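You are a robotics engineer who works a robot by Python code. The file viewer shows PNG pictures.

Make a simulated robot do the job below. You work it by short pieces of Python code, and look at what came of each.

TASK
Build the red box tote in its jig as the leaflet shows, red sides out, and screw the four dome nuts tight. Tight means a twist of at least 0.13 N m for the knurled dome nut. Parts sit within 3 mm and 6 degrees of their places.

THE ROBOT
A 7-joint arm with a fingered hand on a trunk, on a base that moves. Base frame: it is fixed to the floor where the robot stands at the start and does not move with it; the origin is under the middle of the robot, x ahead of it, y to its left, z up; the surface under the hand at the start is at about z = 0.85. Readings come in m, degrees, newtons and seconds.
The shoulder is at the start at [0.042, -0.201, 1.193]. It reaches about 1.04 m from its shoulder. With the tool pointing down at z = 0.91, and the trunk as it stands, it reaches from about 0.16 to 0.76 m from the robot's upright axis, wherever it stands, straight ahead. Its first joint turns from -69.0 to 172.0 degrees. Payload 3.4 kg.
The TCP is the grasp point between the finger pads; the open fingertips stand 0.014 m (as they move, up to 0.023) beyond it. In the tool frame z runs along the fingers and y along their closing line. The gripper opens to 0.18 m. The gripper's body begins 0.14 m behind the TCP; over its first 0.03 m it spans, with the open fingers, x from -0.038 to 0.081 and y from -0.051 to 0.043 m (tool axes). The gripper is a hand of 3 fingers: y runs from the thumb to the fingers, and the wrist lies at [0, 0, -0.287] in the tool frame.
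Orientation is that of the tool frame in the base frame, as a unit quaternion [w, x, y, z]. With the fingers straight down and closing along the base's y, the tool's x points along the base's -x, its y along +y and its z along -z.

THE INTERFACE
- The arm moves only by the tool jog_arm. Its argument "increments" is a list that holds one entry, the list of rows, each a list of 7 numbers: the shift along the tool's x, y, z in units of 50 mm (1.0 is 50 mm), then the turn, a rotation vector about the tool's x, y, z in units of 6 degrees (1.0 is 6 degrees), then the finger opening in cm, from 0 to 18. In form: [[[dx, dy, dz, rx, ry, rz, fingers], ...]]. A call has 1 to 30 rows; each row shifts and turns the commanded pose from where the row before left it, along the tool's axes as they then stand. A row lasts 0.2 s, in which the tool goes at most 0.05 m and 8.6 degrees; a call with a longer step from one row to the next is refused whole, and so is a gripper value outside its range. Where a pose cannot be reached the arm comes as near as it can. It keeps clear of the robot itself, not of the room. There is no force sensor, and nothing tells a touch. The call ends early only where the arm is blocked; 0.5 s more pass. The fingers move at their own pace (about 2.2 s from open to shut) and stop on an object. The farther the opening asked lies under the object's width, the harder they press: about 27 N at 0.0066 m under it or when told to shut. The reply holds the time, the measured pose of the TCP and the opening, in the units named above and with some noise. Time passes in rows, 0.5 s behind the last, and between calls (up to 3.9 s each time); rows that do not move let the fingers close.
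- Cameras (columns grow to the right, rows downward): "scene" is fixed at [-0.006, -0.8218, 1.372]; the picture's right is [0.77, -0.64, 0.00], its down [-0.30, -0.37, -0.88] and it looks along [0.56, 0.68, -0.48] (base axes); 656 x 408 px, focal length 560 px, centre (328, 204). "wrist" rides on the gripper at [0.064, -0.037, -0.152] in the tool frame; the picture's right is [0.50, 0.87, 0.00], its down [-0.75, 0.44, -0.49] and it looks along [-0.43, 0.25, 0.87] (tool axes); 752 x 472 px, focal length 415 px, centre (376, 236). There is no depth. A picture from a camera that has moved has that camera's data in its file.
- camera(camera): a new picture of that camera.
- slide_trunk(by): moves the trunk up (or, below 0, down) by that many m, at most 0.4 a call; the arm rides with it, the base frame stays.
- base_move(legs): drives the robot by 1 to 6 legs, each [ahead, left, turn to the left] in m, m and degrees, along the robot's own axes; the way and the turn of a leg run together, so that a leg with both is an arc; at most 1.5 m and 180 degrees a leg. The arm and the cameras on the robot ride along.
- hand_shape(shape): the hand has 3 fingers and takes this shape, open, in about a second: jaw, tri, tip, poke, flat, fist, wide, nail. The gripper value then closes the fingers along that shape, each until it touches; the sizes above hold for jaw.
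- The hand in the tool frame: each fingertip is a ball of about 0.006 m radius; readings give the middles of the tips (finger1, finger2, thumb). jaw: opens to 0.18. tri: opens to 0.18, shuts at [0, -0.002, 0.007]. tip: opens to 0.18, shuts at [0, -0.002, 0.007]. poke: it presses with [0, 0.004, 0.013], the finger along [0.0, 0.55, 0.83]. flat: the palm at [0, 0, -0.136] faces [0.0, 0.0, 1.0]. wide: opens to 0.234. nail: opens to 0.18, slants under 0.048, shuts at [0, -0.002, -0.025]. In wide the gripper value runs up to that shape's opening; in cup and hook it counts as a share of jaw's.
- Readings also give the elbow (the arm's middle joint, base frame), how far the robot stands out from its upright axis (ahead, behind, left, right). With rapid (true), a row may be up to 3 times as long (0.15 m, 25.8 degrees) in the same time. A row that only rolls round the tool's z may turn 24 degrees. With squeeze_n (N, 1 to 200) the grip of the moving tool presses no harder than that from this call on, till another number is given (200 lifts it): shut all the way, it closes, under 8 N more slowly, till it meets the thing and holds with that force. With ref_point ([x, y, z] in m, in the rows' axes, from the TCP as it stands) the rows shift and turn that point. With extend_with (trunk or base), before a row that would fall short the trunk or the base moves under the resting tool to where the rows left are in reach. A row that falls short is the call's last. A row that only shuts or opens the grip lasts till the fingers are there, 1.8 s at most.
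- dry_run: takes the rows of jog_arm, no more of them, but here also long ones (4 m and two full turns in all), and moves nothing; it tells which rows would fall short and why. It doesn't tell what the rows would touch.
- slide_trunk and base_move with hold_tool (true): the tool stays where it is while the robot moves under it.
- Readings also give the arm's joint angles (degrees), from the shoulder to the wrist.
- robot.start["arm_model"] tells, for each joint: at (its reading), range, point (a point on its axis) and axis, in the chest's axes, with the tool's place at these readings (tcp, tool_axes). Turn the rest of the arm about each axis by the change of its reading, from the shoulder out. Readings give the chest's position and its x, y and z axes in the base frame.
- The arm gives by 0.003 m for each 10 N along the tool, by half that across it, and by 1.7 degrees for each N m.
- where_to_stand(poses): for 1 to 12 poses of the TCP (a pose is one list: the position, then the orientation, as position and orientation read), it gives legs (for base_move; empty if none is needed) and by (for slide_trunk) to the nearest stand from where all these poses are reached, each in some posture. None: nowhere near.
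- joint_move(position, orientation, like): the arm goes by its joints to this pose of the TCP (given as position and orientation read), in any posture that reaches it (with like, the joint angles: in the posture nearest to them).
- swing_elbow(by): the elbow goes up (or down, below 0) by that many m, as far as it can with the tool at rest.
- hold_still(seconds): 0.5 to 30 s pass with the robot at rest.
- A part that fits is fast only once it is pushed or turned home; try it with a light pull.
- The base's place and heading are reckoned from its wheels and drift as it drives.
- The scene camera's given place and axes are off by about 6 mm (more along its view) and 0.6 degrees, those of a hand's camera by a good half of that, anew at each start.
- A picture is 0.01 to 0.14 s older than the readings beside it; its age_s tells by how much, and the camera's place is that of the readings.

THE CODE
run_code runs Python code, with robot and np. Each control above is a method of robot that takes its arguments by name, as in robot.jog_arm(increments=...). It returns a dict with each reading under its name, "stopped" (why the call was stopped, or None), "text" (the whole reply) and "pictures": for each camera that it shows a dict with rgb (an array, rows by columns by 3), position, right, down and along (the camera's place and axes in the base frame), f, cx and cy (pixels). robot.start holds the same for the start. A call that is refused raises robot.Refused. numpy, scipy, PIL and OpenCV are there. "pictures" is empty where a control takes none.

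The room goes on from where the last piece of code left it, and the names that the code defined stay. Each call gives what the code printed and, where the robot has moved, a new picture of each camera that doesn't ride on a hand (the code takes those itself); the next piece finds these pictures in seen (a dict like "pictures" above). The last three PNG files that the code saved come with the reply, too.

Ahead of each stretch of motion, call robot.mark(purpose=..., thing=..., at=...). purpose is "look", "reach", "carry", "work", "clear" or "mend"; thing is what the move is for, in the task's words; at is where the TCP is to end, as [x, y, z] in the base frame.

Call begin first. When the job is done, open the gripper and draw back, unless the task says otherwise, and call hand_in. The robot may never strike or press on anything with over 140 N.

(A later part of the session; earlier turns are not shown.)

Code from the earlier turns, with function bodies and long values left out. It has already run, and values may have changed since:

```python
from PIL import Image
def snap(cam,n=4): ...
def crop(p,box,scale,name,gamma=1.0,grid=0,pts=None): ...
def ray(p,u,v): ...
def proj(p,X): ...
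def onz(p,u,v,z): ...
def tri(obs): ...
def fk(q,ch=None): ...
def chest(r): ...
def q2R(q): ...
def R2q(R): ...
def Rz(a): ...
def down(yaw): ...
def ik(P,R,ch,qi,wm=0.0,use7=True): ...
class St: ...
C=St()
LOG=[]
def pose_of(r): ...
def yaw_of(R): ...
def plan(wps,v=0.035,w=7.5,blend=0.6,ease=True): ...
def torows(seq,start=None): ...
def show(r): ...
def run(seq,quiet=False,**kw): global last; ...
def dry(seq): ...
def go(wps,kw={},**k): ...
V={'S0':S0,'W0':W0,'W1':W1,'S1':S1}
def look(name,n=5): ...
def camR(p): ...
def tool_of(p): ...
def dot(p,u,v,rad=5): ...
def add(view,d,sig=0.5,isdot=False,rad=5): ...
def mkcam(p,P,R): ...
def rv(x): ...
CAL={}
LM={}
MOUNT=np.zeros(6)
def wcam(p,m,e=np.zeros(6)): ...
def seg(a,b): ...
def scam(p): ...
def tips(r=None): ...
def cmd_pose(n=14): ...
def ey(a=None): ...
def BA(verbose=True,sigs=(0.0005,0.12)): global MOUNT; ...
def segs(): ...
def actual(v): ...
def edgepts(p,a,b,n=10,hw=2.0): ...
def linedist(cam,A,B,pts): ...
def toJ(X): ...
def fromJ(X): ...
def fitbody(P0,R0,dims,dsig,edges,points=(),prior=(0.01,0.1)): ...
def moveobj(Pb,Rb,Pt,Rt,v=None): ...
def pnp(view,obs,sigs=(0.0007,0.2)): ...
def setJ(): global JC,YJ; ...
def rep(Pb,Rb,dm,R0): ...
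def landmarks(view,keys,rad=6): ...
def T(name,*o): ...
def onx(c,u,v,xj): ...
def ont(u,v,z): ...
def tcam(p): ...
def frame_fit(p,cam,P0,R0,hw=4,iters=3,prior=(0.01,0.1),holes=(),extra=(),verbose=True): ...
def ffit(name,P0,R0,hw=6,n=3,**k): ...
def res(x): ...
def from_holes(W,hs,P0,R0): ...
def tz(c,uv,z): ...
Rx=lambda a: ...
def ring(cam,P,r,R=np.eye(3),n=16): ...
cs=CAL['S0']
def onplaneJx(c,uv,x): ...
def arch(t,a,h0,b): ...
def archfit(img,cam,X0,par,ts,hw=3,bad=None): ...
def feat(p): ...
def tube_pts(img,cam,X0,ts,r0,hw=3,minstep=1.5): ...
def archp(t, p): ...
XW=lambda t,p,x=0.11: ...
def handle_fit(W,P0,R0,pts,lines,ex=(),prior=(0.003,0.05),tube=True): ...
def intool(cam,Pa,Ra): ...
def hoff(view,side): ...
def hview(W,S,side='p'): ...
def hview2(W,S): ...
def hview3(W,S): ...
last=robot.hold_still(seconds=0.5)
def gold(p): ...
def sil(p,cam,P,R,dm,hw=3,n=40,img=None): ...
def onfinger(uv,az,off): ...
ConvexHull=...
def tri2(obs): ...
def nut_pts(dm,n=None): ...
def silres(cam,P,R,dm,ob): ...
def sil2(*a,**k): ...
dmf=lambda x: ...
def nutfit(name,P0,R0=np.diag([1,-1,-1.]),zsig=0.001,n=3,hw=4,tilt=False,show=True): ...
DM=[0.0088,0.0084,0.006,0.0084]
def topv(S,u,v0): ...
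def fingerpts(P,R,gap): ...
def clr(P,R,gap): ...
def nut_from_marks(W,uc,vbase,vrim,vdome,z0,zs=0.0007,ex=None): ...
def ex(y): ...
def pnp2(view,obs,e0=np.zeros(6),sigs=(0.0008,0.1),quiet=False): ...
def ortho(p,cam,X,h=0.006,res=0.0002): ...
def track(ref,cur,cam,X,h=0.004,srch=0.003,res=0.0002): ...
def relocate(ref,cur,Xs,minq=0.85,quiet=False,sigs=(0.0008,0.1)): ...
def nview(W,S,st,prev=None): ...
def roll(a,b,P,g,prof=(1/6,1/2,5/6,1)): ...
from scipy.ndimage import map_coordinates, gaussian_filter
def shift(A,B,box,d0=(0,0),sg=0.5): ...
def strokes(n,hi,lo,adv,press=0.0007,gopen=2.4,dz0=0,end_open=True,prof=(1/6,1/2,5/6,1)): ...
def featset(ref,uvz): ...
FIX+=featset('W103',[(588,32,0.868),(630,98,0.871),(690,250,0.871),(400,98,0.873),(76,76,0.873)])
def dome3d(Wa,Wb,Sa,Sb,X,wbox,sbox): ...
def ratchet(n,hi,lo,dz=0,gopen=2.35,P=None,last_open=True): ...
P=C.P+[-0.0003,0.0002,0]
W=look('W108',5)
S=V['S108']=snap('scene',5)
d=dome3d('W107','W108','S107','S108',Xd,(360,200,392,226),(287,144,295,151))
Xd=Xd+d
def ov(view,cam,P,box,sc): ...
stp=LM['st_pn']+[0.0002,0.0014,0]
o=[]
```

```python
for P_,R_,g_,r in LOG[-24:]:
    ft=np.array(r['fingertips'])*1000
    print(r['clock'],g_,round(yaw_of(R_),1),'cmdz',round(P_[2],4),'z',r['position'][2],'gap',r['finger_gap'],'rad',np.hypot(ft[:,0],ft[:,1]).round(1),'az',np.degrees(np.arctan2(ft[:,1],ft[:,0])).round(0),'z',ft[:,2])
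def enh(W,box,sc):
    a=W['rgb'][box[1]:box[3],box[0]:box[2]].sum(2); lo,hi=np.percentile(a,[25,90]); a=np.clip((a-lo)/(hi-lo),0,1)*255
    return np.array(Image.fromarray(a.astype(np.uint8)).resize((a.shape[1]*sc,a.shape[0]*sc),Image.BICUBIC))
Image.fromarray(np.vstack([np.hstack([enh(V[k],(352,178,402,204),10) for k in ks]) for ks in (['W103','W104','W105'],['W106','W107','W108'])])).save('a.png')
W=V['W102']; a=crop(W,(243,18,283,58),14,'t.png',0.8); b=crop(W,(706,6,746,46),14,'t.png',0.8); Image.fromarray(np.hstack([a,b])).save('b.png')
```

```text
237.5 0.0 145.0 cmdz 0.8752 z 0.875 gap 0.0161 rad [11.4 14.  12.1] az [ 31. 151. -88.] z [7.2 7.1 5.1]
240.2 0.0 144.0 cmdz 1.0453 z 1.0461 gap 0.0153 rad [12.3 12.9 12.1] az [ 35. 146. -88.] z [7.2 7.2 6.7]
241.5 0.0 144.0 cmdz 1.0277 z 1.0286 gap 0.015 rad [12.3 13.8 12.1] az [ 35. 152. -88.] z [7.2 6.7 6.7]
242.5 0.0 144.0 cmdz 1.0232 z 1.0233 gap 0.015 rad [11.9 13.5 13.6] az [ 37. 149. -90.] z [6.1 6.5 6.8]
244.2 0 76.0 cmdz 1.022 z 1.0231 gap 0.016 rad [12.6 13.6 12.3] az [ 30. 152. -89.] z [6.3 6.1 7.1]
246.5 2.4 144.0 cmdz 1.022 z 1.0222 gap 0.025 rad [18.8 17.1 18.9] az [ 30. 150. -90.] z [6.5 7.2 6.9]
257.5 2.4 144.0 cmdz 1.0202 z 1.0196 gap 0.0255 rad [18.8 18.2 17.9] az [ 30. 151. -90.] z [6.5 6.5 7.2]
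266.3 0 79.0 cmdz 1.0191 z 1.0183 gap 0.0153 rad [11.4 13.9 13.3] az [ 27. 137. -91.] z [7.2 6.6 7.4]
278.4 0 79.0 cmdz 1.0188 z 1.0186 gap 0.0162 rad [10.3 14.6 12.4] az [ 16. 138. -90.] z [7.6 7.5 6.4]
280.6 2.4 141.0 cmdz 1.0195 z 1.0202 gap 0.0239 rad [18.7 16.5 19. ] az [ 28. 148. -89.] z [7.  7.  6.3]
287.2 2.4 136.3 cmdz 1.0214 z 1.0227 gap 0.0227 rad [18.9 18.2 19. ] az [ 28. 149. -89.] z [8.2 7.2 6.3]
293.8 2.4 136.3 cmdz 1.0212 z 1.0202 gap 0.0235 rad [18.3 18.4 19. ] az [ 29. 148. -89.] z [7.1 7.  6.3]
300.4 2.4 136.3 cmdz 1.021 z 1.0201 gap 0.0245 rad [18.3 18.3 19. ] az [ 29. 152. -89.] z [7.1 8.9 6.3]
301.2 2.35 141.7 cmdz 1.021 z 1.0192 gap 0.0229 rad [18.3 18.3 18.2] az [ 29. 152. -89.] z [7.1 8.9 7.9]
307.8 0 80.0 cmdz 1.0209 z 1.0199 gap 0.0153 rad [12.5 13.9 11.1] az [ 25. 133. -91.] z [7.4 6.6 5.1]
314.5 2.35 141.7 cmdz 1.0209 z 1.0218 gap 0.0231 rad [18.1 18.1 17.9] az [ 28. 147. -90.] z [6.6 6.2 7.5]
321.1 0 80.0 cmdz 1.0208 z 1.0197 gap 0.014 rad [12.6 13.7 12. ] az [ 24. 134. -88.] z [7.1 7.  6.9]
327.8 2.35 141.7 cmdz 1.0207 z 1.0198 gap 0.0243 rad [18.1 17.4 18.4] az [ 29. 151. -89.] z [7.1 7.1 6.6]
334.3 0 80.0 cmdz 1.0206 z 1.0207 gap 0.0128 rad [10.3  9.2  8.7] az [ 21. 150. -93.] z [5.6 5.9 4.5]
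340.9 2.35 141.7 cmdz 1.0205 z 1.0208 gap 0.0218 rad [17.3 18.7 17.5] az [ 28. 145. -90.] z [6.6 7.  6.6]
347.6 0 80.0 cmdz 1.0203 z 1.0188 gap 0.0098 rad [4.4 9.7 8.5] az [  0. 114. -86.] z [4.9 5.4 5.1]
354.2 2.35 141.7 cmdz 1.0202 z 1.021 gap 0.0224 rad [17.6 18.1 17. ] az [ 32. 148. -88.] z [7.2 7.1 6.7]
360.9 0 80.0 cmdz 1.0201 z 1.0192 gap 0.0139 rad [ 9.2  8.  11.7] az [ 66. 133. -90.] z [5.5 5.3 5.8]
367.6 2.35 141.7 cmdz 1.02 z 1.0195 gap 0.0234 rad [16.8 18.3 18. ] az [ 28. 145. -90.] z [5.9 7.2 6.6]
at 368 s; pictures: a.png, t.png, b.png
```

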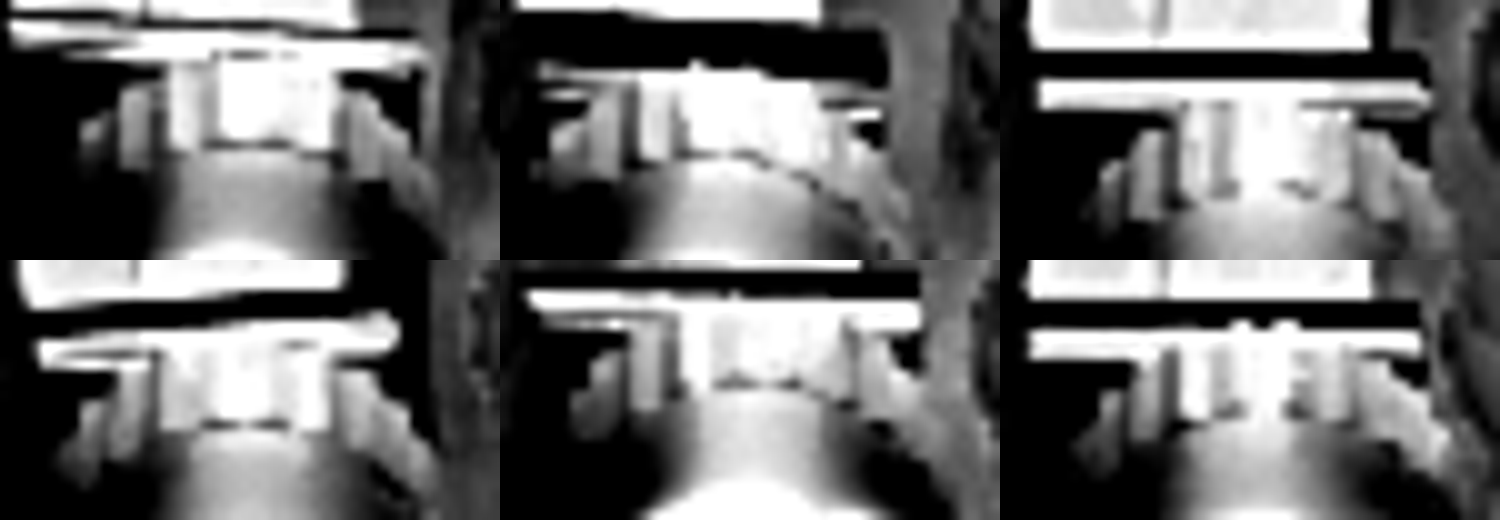

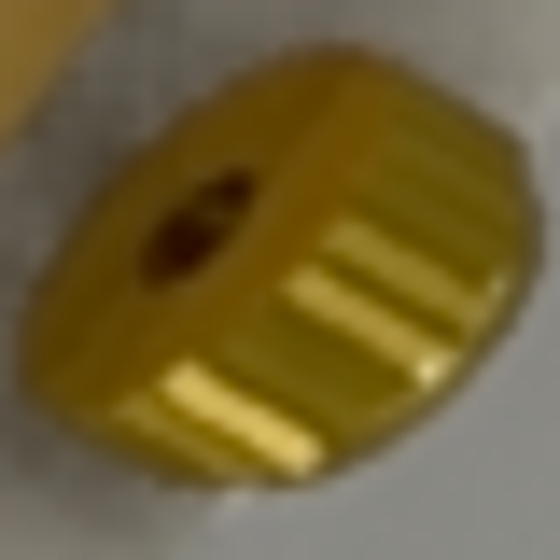

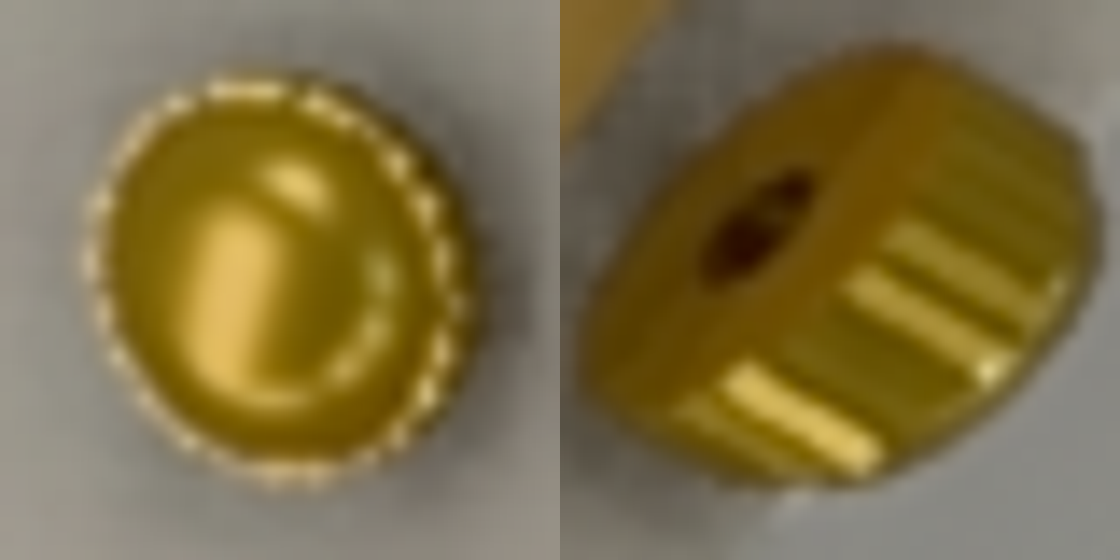

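```python
P=C.P+[-0.0006,-0.0002,-0.0022]
run([(C.P+(P-C.P)*0.2,down(134),2.35),(C.P+(P-C.P)*0.7,down(128),2.35),(P,down(126),2.35)])
def ftp(n=1):
    ft=np.array(last['fingertips'])*1000; return 'rad',np.hypot(ft[:,0],ft[:,1]).round(1),'az',np.degrees(np.arctan2(ft[:,1],ft[:,0])).round(0),'z',ft[:,2]
look('T0',4); print(ftp())
run([(P,down(126),0)],squeeze_n=16); look('T1',4); print(ftp())
run([(P,down(122),0),(P,down(118),0)]); look('T2',4); print(ftp())
run([(P,down(114),0),(P,down(110),0)]); look('T3',4); print(ftp())
Image.fromarray(np.vstack([np.hstack([crop(V[k],(340,165,415,240),8,'t.png',0.6,5) for k in ks]) for ks in (['T0','T1'],['T2','T3'])])).save('a.png')
```

```text
t 368.7 P [ 0.496  -0.1354  1.0182] err mm [0.4 1.3 0.4] rot err [ 0.15 -0.21  0.15] yaw 126.2 gap 0.0226 q [77.6, 65.8, -74.7, 102.4, -94.8, 94.4, -0.6] stopped None
('rad', array([17.7, 16.8, 18. ]), 'az', array([ 27., 148., -90.]), 'z', array([7. , 7.1, 6.6]))
t 370.0 P [ 0.4976 -0.1352  1.0182] err mm [2.  1.5 0.4] rot err [ 0.05 -0.41 -0.16] yaw 125.8 gap 0.0127 q [77.6, 65.8, -74.6, 102.4, -94.9, 94.3, -0.5] stopped None
('rad', array([11.3, 12.6, 11.7]), 'az', array([ 35., 156., -92.]), 'z', array([6.8, 6.6, 7.7]))
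t 371.0 P [ 0.4964 -0.135   1.0177] err mm [ 0.8  1.7 -0.1] rot err [-0.02 -0.26 -0.36] yaw 117.6 gap 0.0132 q [78.9, 65.7, -76.4, 102.3, -94.5, 93.9, 8.0] stopped None
('rad', array([14. , 12.8,  9.9]), 'az', array([ 28., 148., -91.]), 'z', array([7.2, 7. , 6. ]))
t 372.0 P [ 0.4963 -0.1348  1.0178] err mm [0.7 1.9 0. ] rot err [ 0.19 -0.13  0.27] yaw 110.3 gap 0.013 q [78.6, 65.8, -76.0, 102.3, -94.5, 93.9, 15.4] stopped None
('rad', array([12.8, 12.9,  9.9]), 'az', array([ 24., 143., -91.]), 'z', array([7. , 7.6, 6. ]))
at 372 s; pictures: scene, t.png, a.png
```

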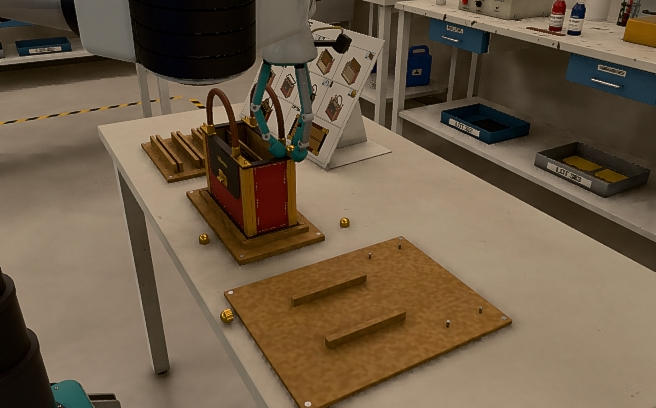

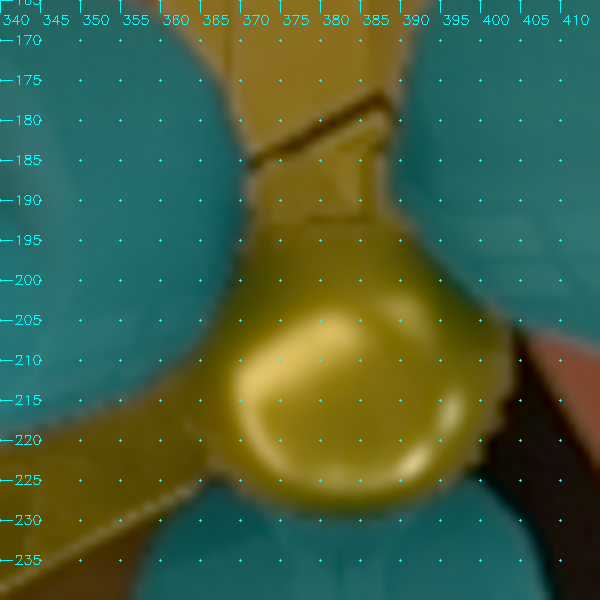

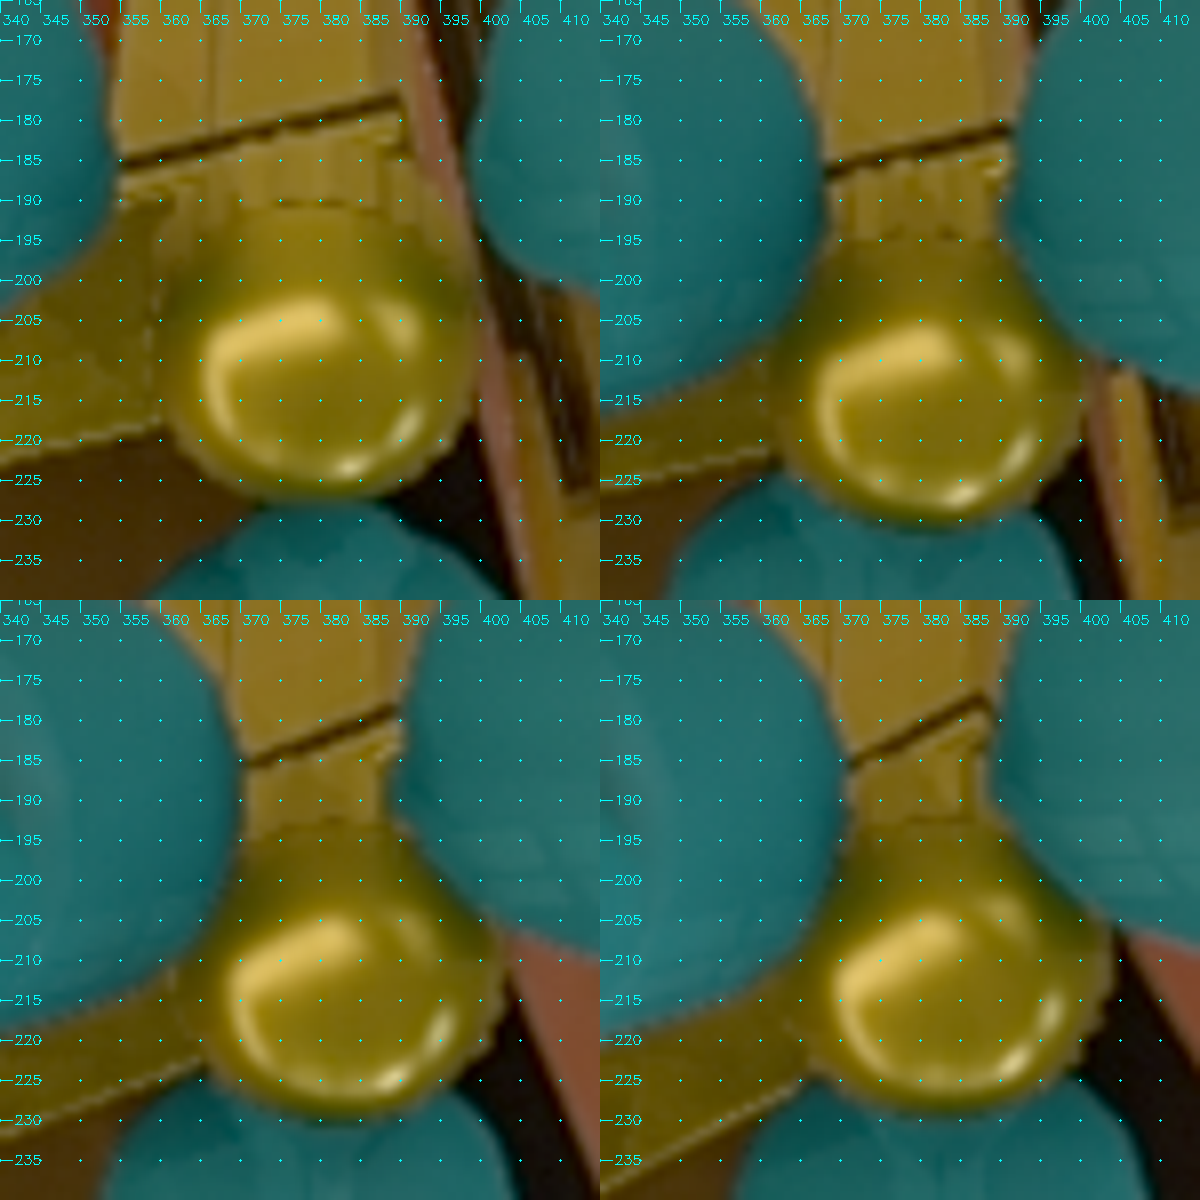

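```python
FIX2=FIX[:]
for k in ['T0','T1','T2','T3']:
    relocate('W103',k,FIX,sigs=(0.002,0.3),minq=0.9); Pa,Ra=actual(k); print(k,Pa,round(yaw_of(Ra),2),round(yaw_of(V[k]['cmd'][1]),2),round(yaw_of(tool_of(V[k])[1]),2))
def orth(k,X,h=0.013,res=0.00005):
    n=int(2*h/res); g=(np.arange(n)-n/2+0.5)*res; XX,YY=np.meshgrid(g,-g)
    Q=np.c_[X[0]+XX.ravel(),X[1]+YY.ravel(),np.full(n*n,X[2])]; U=proj(CAL[k],Q)-0.5
    im=np.stack([map_coordinates(V[k]['rgb'][...,c],[U[:,1],U[:,0]],order=3,mode='nearest') for c in range(3)],-1).reshape(n,n,3)
    return im
def sharp(im):
    g=im.sum(2); hp=g-gaussian_filter(g,14); return np.clip(128+hp*3,0,255).astype(np.uint8)
Xr=np.r_[stp[:2],1.0125]
Image.fromarray(np.vstack([np.hstack([sharp(orth(k,Xr)) for k in ks]) for ks in (['W107','W108','T0'],['T1','T2','T3'])])).save('a.png')
```

```text
match [0.98, 0.98, 0.53, 0.0, 0.98, 0.0, 0.68, 0.0, 0.97, 0.97]
T0 e [-0.423  -1.6096 -1.1024] [-0.0809  0.1766 -0.0061] res [ 0.8  0.   0.3  0.1 -0.1 -0.1 -0.5 -0.1 -0.3  0.1]
T0 [ 0.4957 -0.1356  1.0162] 126.09 126.0 126.1
match [0.98, 0.98, 0.5, 0.0, 0.58, 0.0, 0.77, 0.0, 0.96, 0.97]
T1 e [-0.2942 -1.135  -0.3482] [-0.1077  0.2478 -0.0021] res [ 0.6 -0.1  0.   0.  -0.6 -0.   0.   0.1]
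T1 [ 0.497  -0.1357  1.0169] 125.96 126.0 125.96
match [0.97, 0.98, 0.5, 0.0, 0.0, 0.0, 0.0, 0.0, 0.95, 0.91]
T2 e [-0.2379 -0.2567 -0.2455] [-0.1036  0.3059  0.0795] res [ 0.7 -0.   0.6 -0.1 -0.7 -0.1 -0.5  0.3]
T2 [ 0.4971 -0.1351  1.0165] 117.71 118.0 117.63
match [0.96, 0.7, 0.0, 0.0, 0.0, 0.0, 0.0, 0.0, 0.93, 0.0]
T3 e [-0.6508 -0.4015  0.2588] [-0.1272  0.271  -0.2144] res [ 1.  -0.4 -0.9  0.4]
T3 [ 0.4971 -0.1346  1.0169] 109.97 110.0 110.18
at 372 s; pictures: a.png
```

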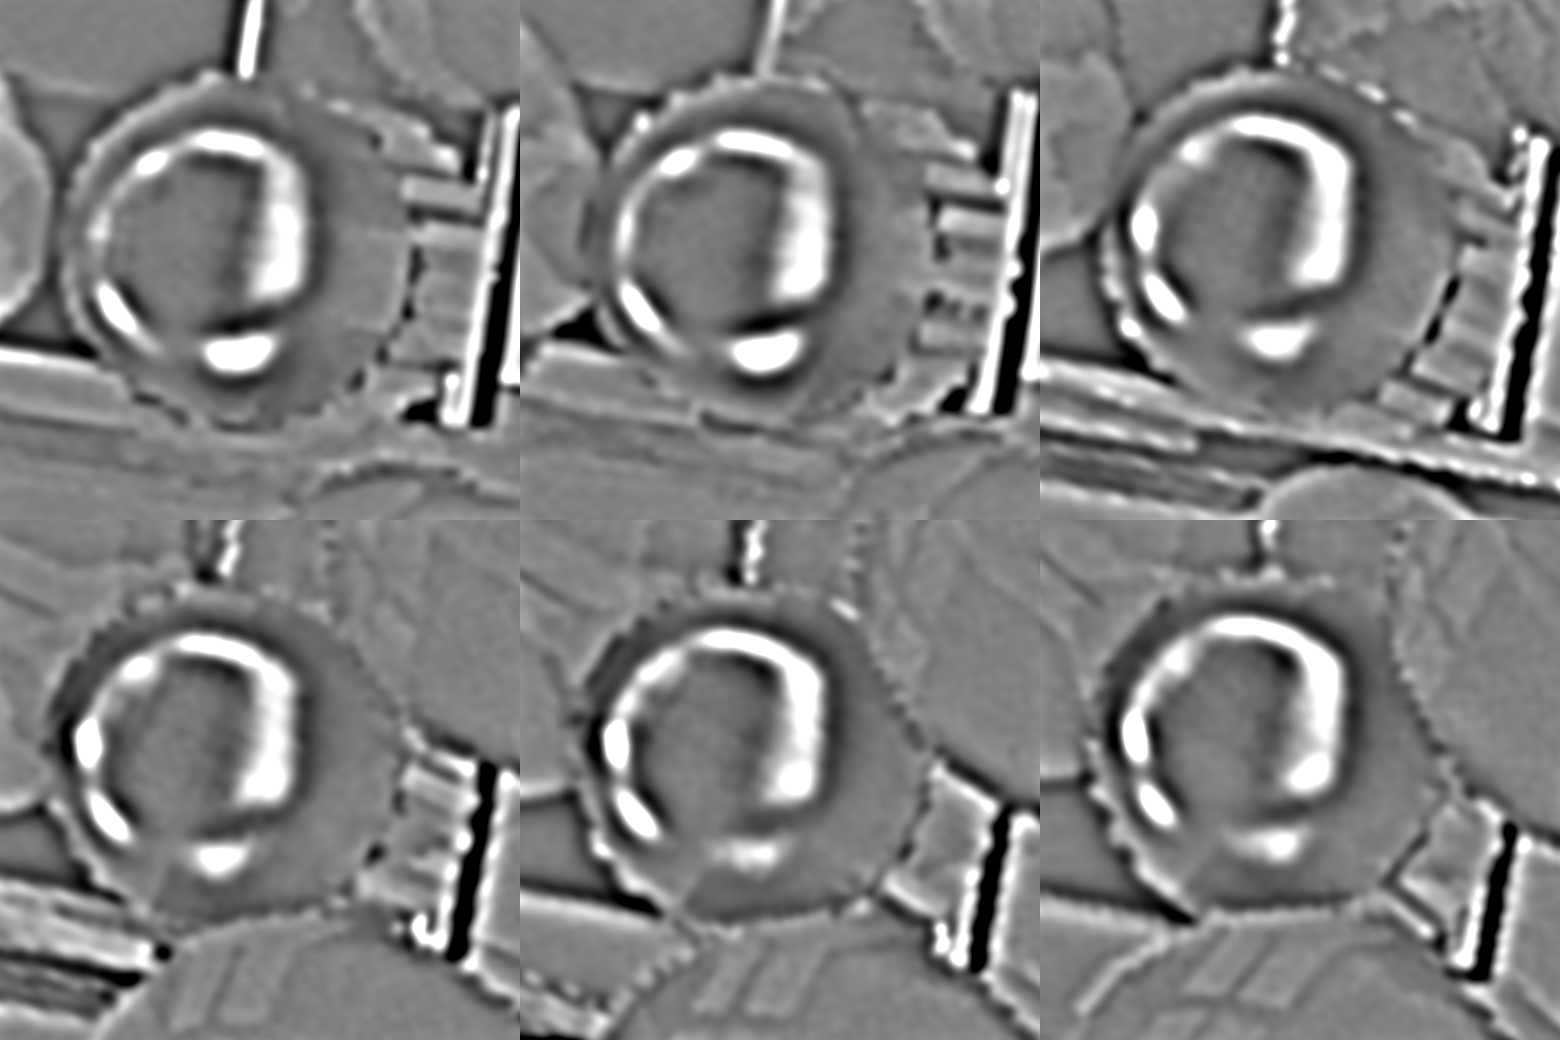

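```python
FIXB=FIX+featset('W103',[(55,55,0.861)])
def stat(k,n=4):
    W=look(k,n); ft=[]; 
    return W
run([(P,down(106),0),(P,down(102),0)]); look('T4',5); print(ftp())
run([(P,down(98),0),(P,down(94),0)]); look('T5',5); print(ftp())
for k in ['T4','T5']: print(k,round(yaw_of(tool_of(V[k])[1]),2))
Image.fromarray(np.vstack([np.hstack([crop(V[k],(340,165,415,240),8,'t.png',0.6,5) for k in ks]) for ks in (['T2','T3'],['T4','T5'])])).save('a.png')
crop(V['T5'],(0,0,752,472),1.6,'b.png',0.7,40);
```

```text
t 372.8 P [ 0.496  -0.1352  1.0181] err mm [0.4 1.5 0.3] rot err [ 0.18 -0.14  0.09] yaw 102.1 gap 0.013 q [78.3, 65.9, -75.6, 102.3, -94.5, 94.0, 23.4] stopped None
('rad', array([12.8, 12.3,  9.5]), 'az', array([ 24., 134., -93.]), 'z', array([7. , 6.8, 5.5]))
t 373.7 P [ 0.4971 -0.1355  1.0181] err mm [1.5 1.2 0.3] rot err [ 0.17 -0.32  0.37] yaw 94.4 gap 0.0127 q [78.1, 65.9, -75.3, 102.3, -94.6, 94.1, 31.1] stopped None
('rad', array([12.8, 13.9,  9.5]), 'az', array([ 24., 133., -93.]), 'z', array([7. , 7.5, 5.5]))
T4 102.11
T5 94.32
at 374 s; pictures: scene, t.png, a.png, b.png
```

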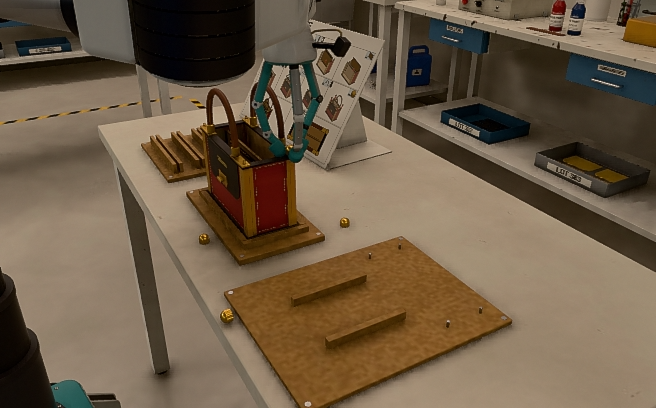

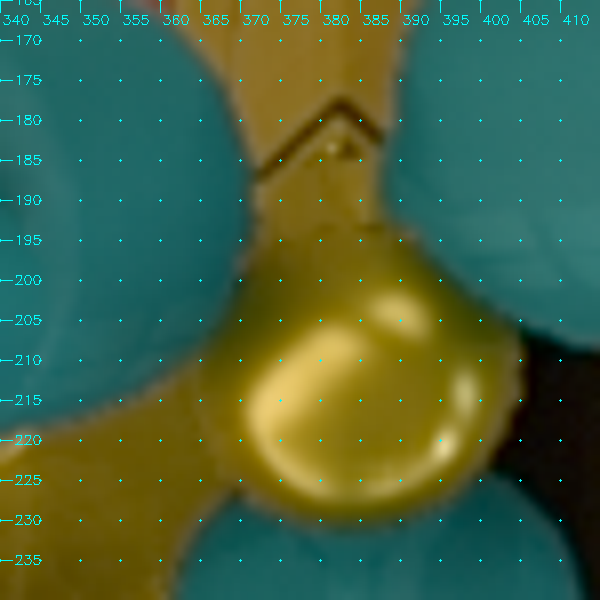

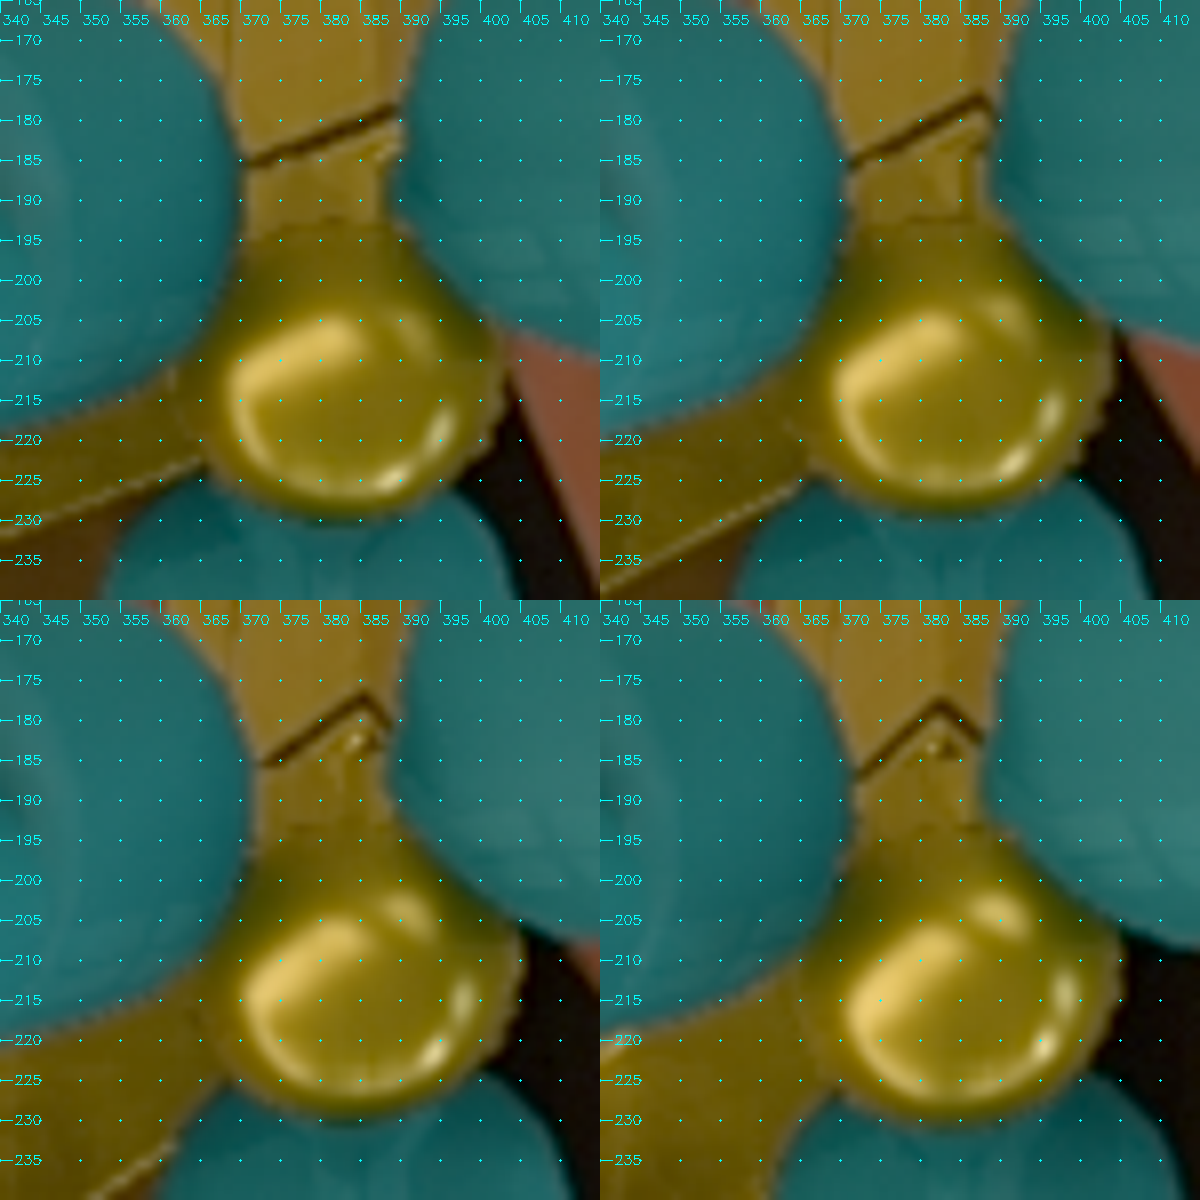

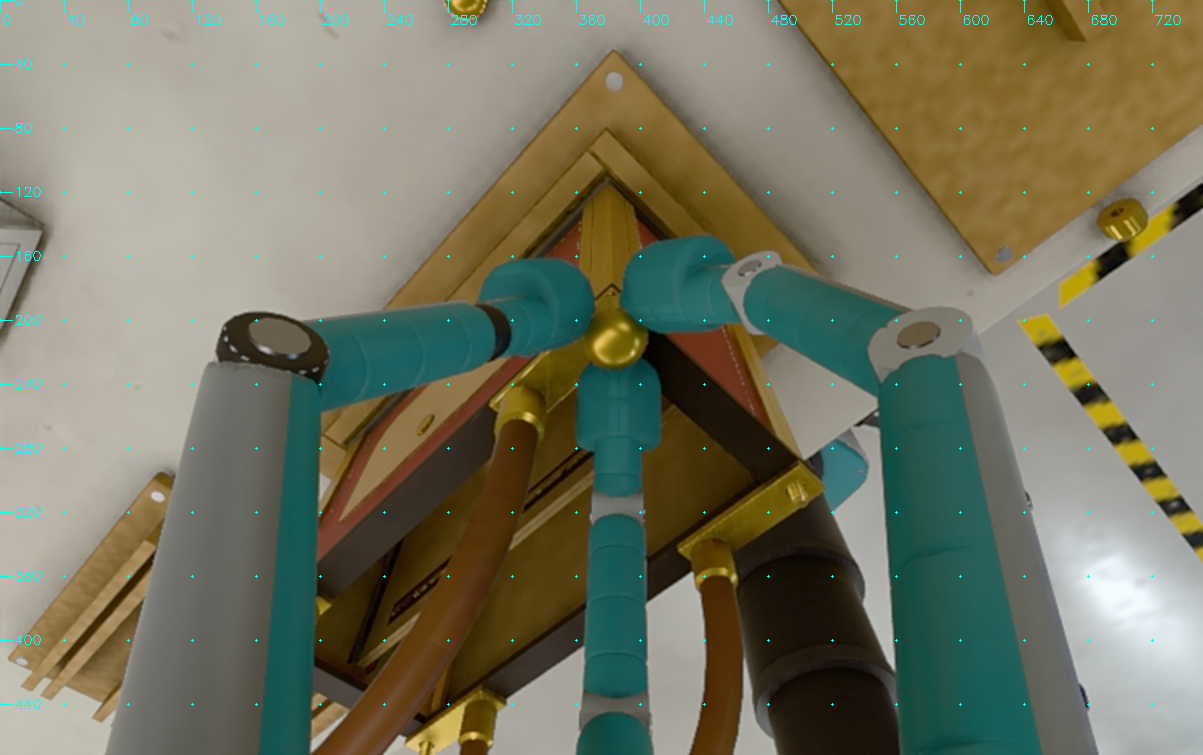

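```python
import matplotlib; matplotlib.use('Agg')
```

```text
Traceback (most recent call last):
  File "code182", line 1, in <module>
    import matplotlib; matplotlib.use('Agg')
    ^^^^^^^^^^^^^^^^^
ModuleNotFoundError: No module named 'matplotlib'
at 374 s; pictures: none, as the robot has not moved
```

```python
ims=[]
for k in ['T2','T3','T4','T5']:
    ims.append(crop(V[k],(388,198,410,232),17,'t.png',0.55,2))
Image.fromarray(np.hstack(ims)).save('a.png')
```

```text
at 374 s; pictures: t.png, a.png
```

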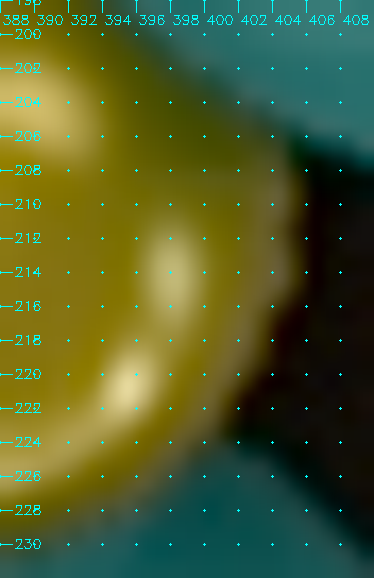

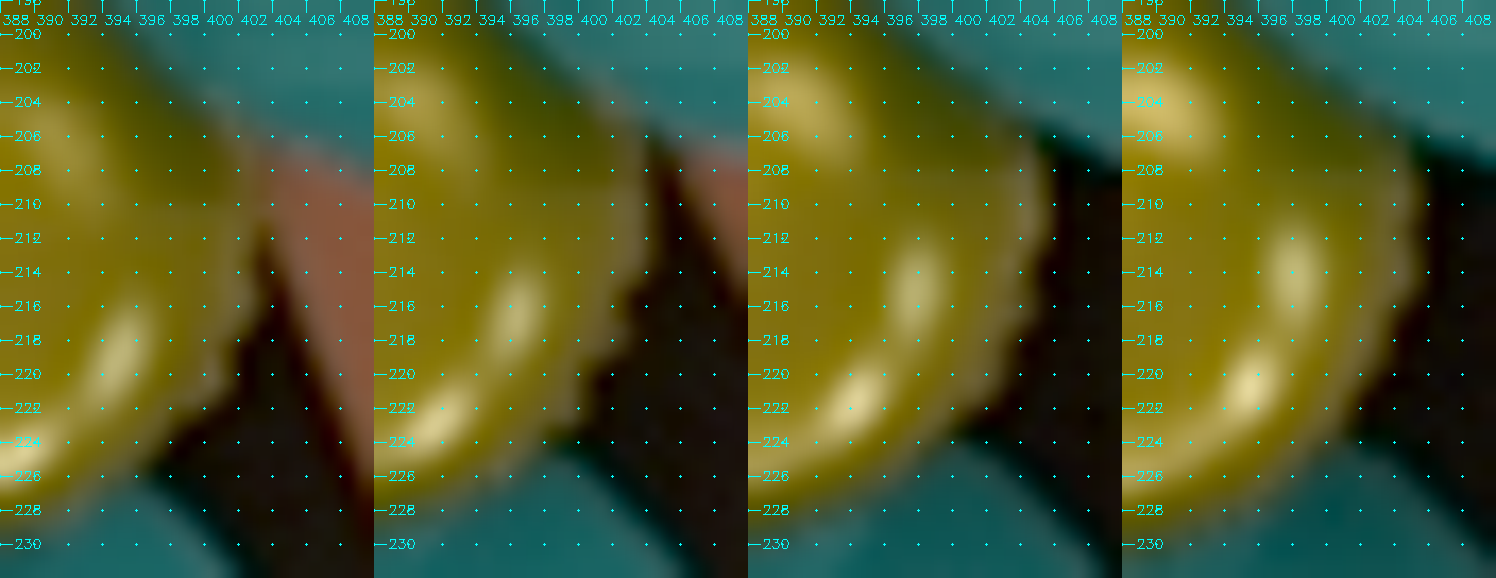

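```python
def samp(n=6):
    rs=[robot.camera(camera='wrist') for _ in range(n)]
    y=[yaw_of(pose_of(r)[1]) for r in rs]; q=np.array([r['joint angles'] for r in rs]); ft=np.array([r['fingertips'] for r in rs])*1000
    W={'rgb':np.mean([r['pictures']['wrist']['rgb'].astype(float) for r in rs],0)}
    return rs[-1]['clock'],np.mean(y),np.std(y),q.mean(0),q.std(0),ft.mean(0),np.mean([r['position'] for r in rs],0),W
SM=[]
for i in range(5):
    s=samp(); SM.append(s); print(s[0],round(s[1],2),round(s[2],2),s[3].round(2),s[4][6].round(2),s[6].round(4),s[5][:,:2].round(1).ravel())
    if i<4: robot.hold_still(seconds=0.5)
for s in SM: print(shift(V['T5'],s[7],(372,38,396,62))[0],shift(V['T5'],s[7],(614,146,640,170))[0],shift(V['T5'],s[7],(88,298,112,320))[0], shift(V['T5'],s[7],(368,205,400,230))[0])
```

```text
Traceback (most recent call last):
  File "code184", line 8, in <module>
    s=samp(); SM.append(s); print(s[0],round(s[1],2),round(s[2],2),s[3].round(2),s[4][6].round(2),s[6].round(4),s[5][:,:2].round(1).ravel())
  File "code184", line 3, in samp
    y=[yaw_of(pose_of(r)[1]) for r in rs]; q=np.array([r['joint angles'] for r in rs]); ft=np.array([r['fingertips'] for r in rs])*1000
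              ~~~~~~~^^^
  File "code9", line 7, in pose_of
    def pose_of(r): return np.array(r['position']),q2R(r['orientation'])
                                    ~^^^^^^^^^^^^
KeyError: 'position'
at 374 s; pictures: none, as the robot has not moved
```

```python
def yawimg(A,B,boxes):
    """roll change (deg, + = hand turned counter-clockwise from above) between two wrist pictures from fixed far features"""
    cam=tcam(A); rows=[];rhs=[]
    for (u,v,z) in boxes:
        d,q=shift(A,B,(u-12,v-12,u+12,v+12))
        if q<0.9: continue
        cw=wcam(A,MOUNT); X=tz(cw,np.array([u,v],float),z); J=[]
        for k in range(6):
            e=np.zeros(6); e[k]=1e-4; J.append((proj(wcam(A,MOUNT,e),X)-proj(cw,X))/1e-4)
        rows.append(np.array(J).T/0.05); rhs.append(d/0.05)
    Aa=np.vstack(rows+[np.diag([1/0.002]*3+[1/np.radians(0.4)]*3)]); b=np.r_[np.concatenate(rhs),np.zeros(6)]
    x=np.linalg.lstsq(Aa,b,rcond=None)[0]; return np.r_[x[:3]*1000,np.degrees(x[3:])],len(rows)
BX=[(384,50,0.861),(626,158,0.859),(100,310,0.86),(700,136,0.858),(14,412,0.86),(672,16,0.865),(376,88,0.87),(650,205,0.0),(720,320,0.0),(20,150,0.85)]
SM=[]
for i in range(5):
    if i: r=robot.hold_still(seconds=0.6); last=r
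    W=look('H%d'%i,5); SM.append(W)
    print(last['clock'],'yaw read',round(yaw_of(pose_of(last)[1]),2),'cam yaw',round(yaw_of(tool_of(W)[1]),2),last['joint angles'],yawimg(V['T5'],W,BX),ftp())
```

```text
373.7 yaw read 94.37 cam yaw 94.32 [78.1, 65.9, -75.3, 102.3, -94.6, 94.1, 31.1] (array([ 0.0016,  0.0006, -0.0008, -0.0001,  0.0003,  0.0001]), 10) ('rad', array([12.8, 13.9,  9.5]), 'az', array([ 24., 133., -93.]), 'z', array([7. , 7.5, 5.5]))
374.3 yaw read 94.3 cam yaw 94.24 [78.1, 65.9, -75.3, 102.2, -94.6, 94.1, 31.1] (array([-0.0042, -0.2658, -0.0216,  0.0052,  0.0267, -0.2514]), 10) ('rad', array([12.8, 13.9, 10. ]), 'az', array([ 24., 133., -92.]), 'z', array([7. , 7.5, 6.5]))
374.9 yaw read 94.3 cam yaw 94.29 [78.1, 65.8, -75.3, 102.2, -94.6, 94.2, 31.1] (array([-0.0746, -0.5792, -0.071 , -0.0063,  0.0473, -0.2421]), 10) ('rad', array([12.8, 13.2,  9.9]), 'az', array([ 24., 137., -93.]), 'z', array([7. , 6.8, 7.3]))
375.5 yaw read 94.13 cam yaw 94.14 [78.1, 65.9, -75.3, 102.2, -94.6, 94.3, 31.1] (array([-0.3606, -1.8766, -0.041 , -0.0651,  0.1463, -0.3749]), 10) ('rad', array([10.3, 14.1,  9.9]), 'az', array([ 22., 140., -93.]), 'z', array([6.8, 6.6, 7.3]))
376.1 yaw read 94.13 cam yaw 94.15 [78.1, 65.9, -75.3, 102.2, -94.6, 94.3, 31.1] (array([-0.6445, -2.7155,  0.0912, -0.0369,  0.1756, -0.331 ]), 9) ('rad', array([10.3, 14.9,  9.9]), 'az', array([ 22., 141., -93.]), 'z', array([6.8, 6.6, 7.3]))
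at 376 s; pictures: scene
```

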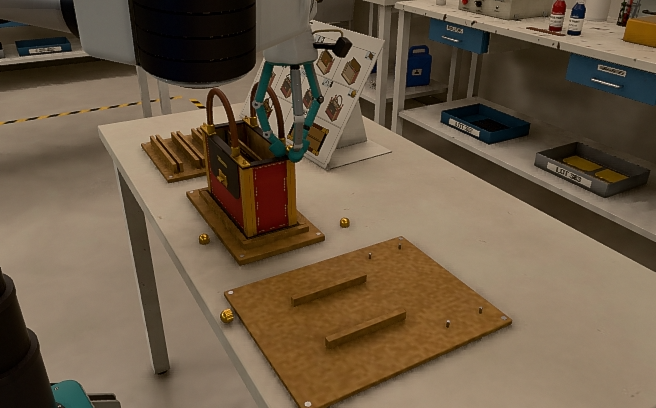

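```python
run([(P,down(94),2.35)]); W=look('R0',5); print('release',yawimg(V['H4'],W,BX),ftp())
run([(P,down(100),2.35),(P,down(114),2.35),(P,down(124),2.35),(P,down(127),2.35)]); W=look('K0',8); S=V['SK0']=snap('scene',4)
relocate('T0','K0',FIX,sigs=(0.002,0.3),minq=0.9); print(actual('K0')[0])
Image.fromarray(np.hstack([sharp(orth(k,Xr)) for k in ('T0','K0')])).save('b.png')
Image.fromarray(np.hstack([crop(V[k],(340,165,415,240),9,'t.png',0.6,5) for k in ('T0','K0')])).save('a.png')
```

```text
t 377.6 P [ 0.4961 -0.1358  1.0174] err mm [ 0.5  0.9 -0.4] rot err [ 0.17 -0.16 -0.03] yaw 94.0 gap 0.0224 q [78.0, 65.8, -75.3, 102.3, -94.6, 94.1, 31.4] stopped None
release (array([-0.2447,  2.3527, -0.8634,  0.1412, -0.1034, -0.0803]), 8) ('rad', array([16.9, 18.1, 16.6]), 'az', array([ 27., 146., -89.]), 'z', array([7. , 6.9, 6.7]))
t 379.0 P [ 0.4972 -0.1343  1.0175] err mm [ 1.6  2.4 -0.3] rot err [ 0.15 -0.2   0.02] yaw 127.0 gap 0.0243 q [77.7, 65.7, -74.9, 102.3, -94.7, 94.2, -1.5] stopped None
match [0.99, 0.99, 0.97, 0.0, 0.99, 0.0, 0.0, 0.0, 0.98, 0.97]
K0 e [-1.3264  0.6638 -0.4884] [-0.0432  0.2337 -0.1387] res [ 0.2 -0.2  0.1 -0.1 -0.3 -0.   0.   0.1 -0.1  0.2 -0.   0.2]
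[ 0.4964 -0.1344  1.0161]
at 379 s; pictures: scene, b.png, t.png, a.png
```

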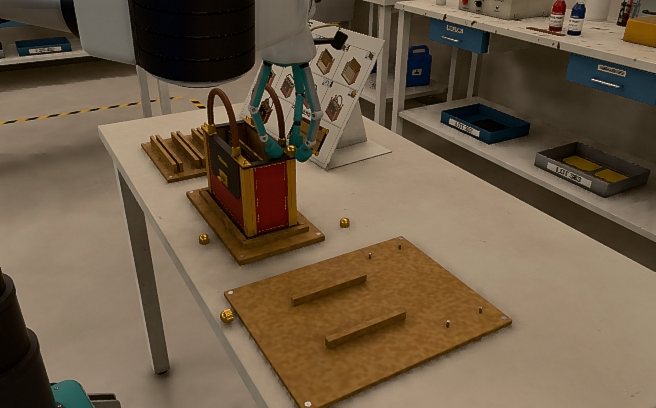

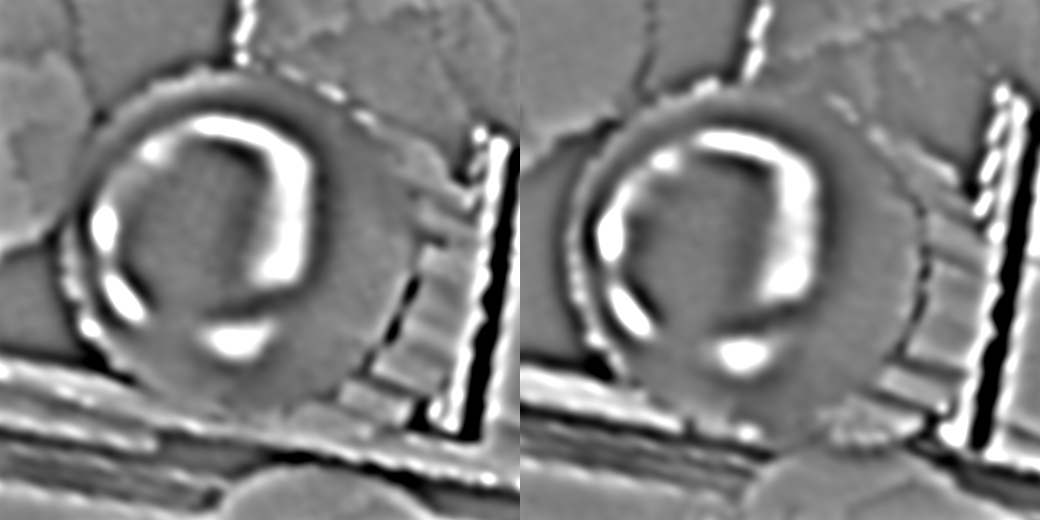

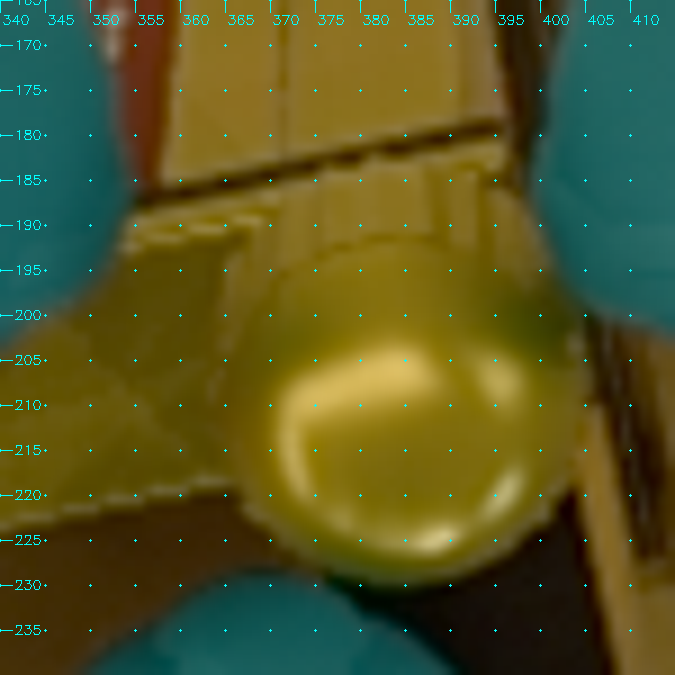

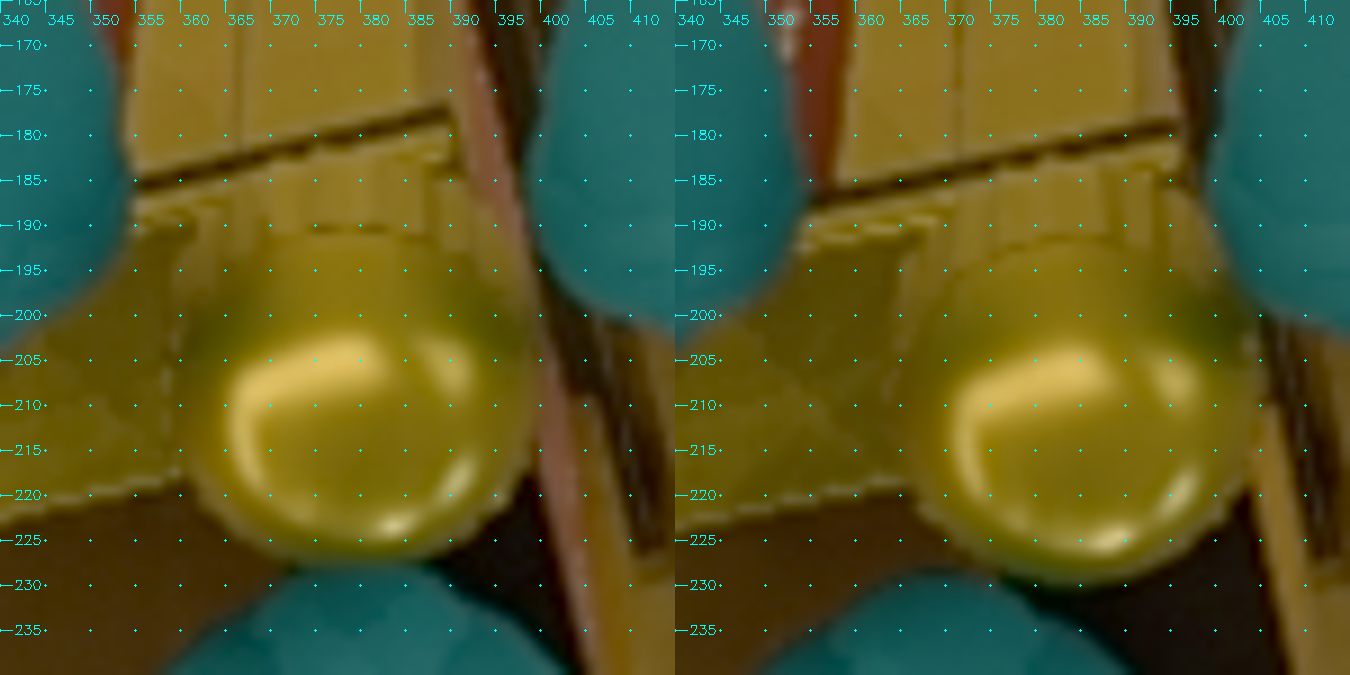

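```python
P=C.P+[0.0,-0.0017,0.0]
run([(P,down(127),2.35)]+[(P,down(127),0)],squeeze_n=200); look('U0',4); print(ftp())
for i,a in enumerate((119,111,103,95)):
    run([(P,down(a+4),0),(P,down(a),0)]); look('U%d'%(i+1),4); print(ftp())
    if last['finger_gap']<0.0085: break
ks=['U%d'%j for j in range(i+2)]
Image.fromarray(np.hstack([crop(V[k],(352,175,412,240),5,'t.png',0.6,10) for k in ks])).save('a.png')
Image.fromarray(np.hstack([crop(V[k],(386,198,408,232),14,'t.png',0.55,2) for k in ks])).save('b.png')
```

```text
t 380.5 P [ 0.4969 -0.1355  1.0189] err mm [1.3 2.9 1.1] rot err [ 0.31 -0.15  0.02] yaw 127.0 gap 0.0116 q [77.7, 66.0, -74.8, 102.1, -94.5, 94.2, -2.0] stopped None
('rad', array([17.2, 13.6, 12.4]), 'az', array([ 29., 178., -92.]), 'z', array([6.2, 9. , 7.6]))
t 381.5 P [ 0.4978 -0.1373  1.0188] err mm [2.2 1.1 1. ] rot err [-0.2   0.12  0.59] yaw 119.6 gap 0.012 q [77.6, 65.6, -74.6, 101.9, -94.9, 94.8, 5.8] stopped None
('rad', array([9.5, 9.6, 7.2]), 'az', array([ 17., 156., -96.]), 'z', array([4.9, 6.7, 5.2]))
t 382.3 P [ 0.4974 -0.1368  1.0189] err mm [1.8 1.6 1.1] rot err [-0.22 -0.12  0.76] yaw 111.8 gap 0.0121 q [80.5, 66.0, -77.6, 102.2, -93.8, 94.1, 13.7] stopped None
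('rad', array([10.6,  9.6,  7.2]), 'az', array([ 11., 155., -96.]), 'z', array([5.2, 6.6, 5.2]))
t 383.2 P [ 0.4969 -0.1361  1.0188] err mm [1.3 2.3 1. ] rot err [-0.18  0.14  0.4 ] yaw 103.4 gap 0.0121 q [80.3, 65.8, -77.3, 101.9, -93.7, 94.3, 21.8] stopped None
('rad', array([12.1,  9.3,  7.2]), 'az', array([  3., 135., -96.]), 'z', array([4.8, 6.9, 5.2]))
t 384.1 P [ 0.4966 -0.1357  1.0187] err mm [1.  2.7 0.9] rot err [-0.25  0.23  0.59] yaw 95.6 gap 0.0113 q [80.1, 65.7, -77.0, 102.0, -93.9, 94.6, 30.0] stopped None
('rad', array([12.9,  9.9,  7.2]), 'az', array([  0., 107., -96.]), 'z', array([5.2, 7.2, 5.2]))
at 384 s; pictures: scene, a.png, t.png, b.png
```

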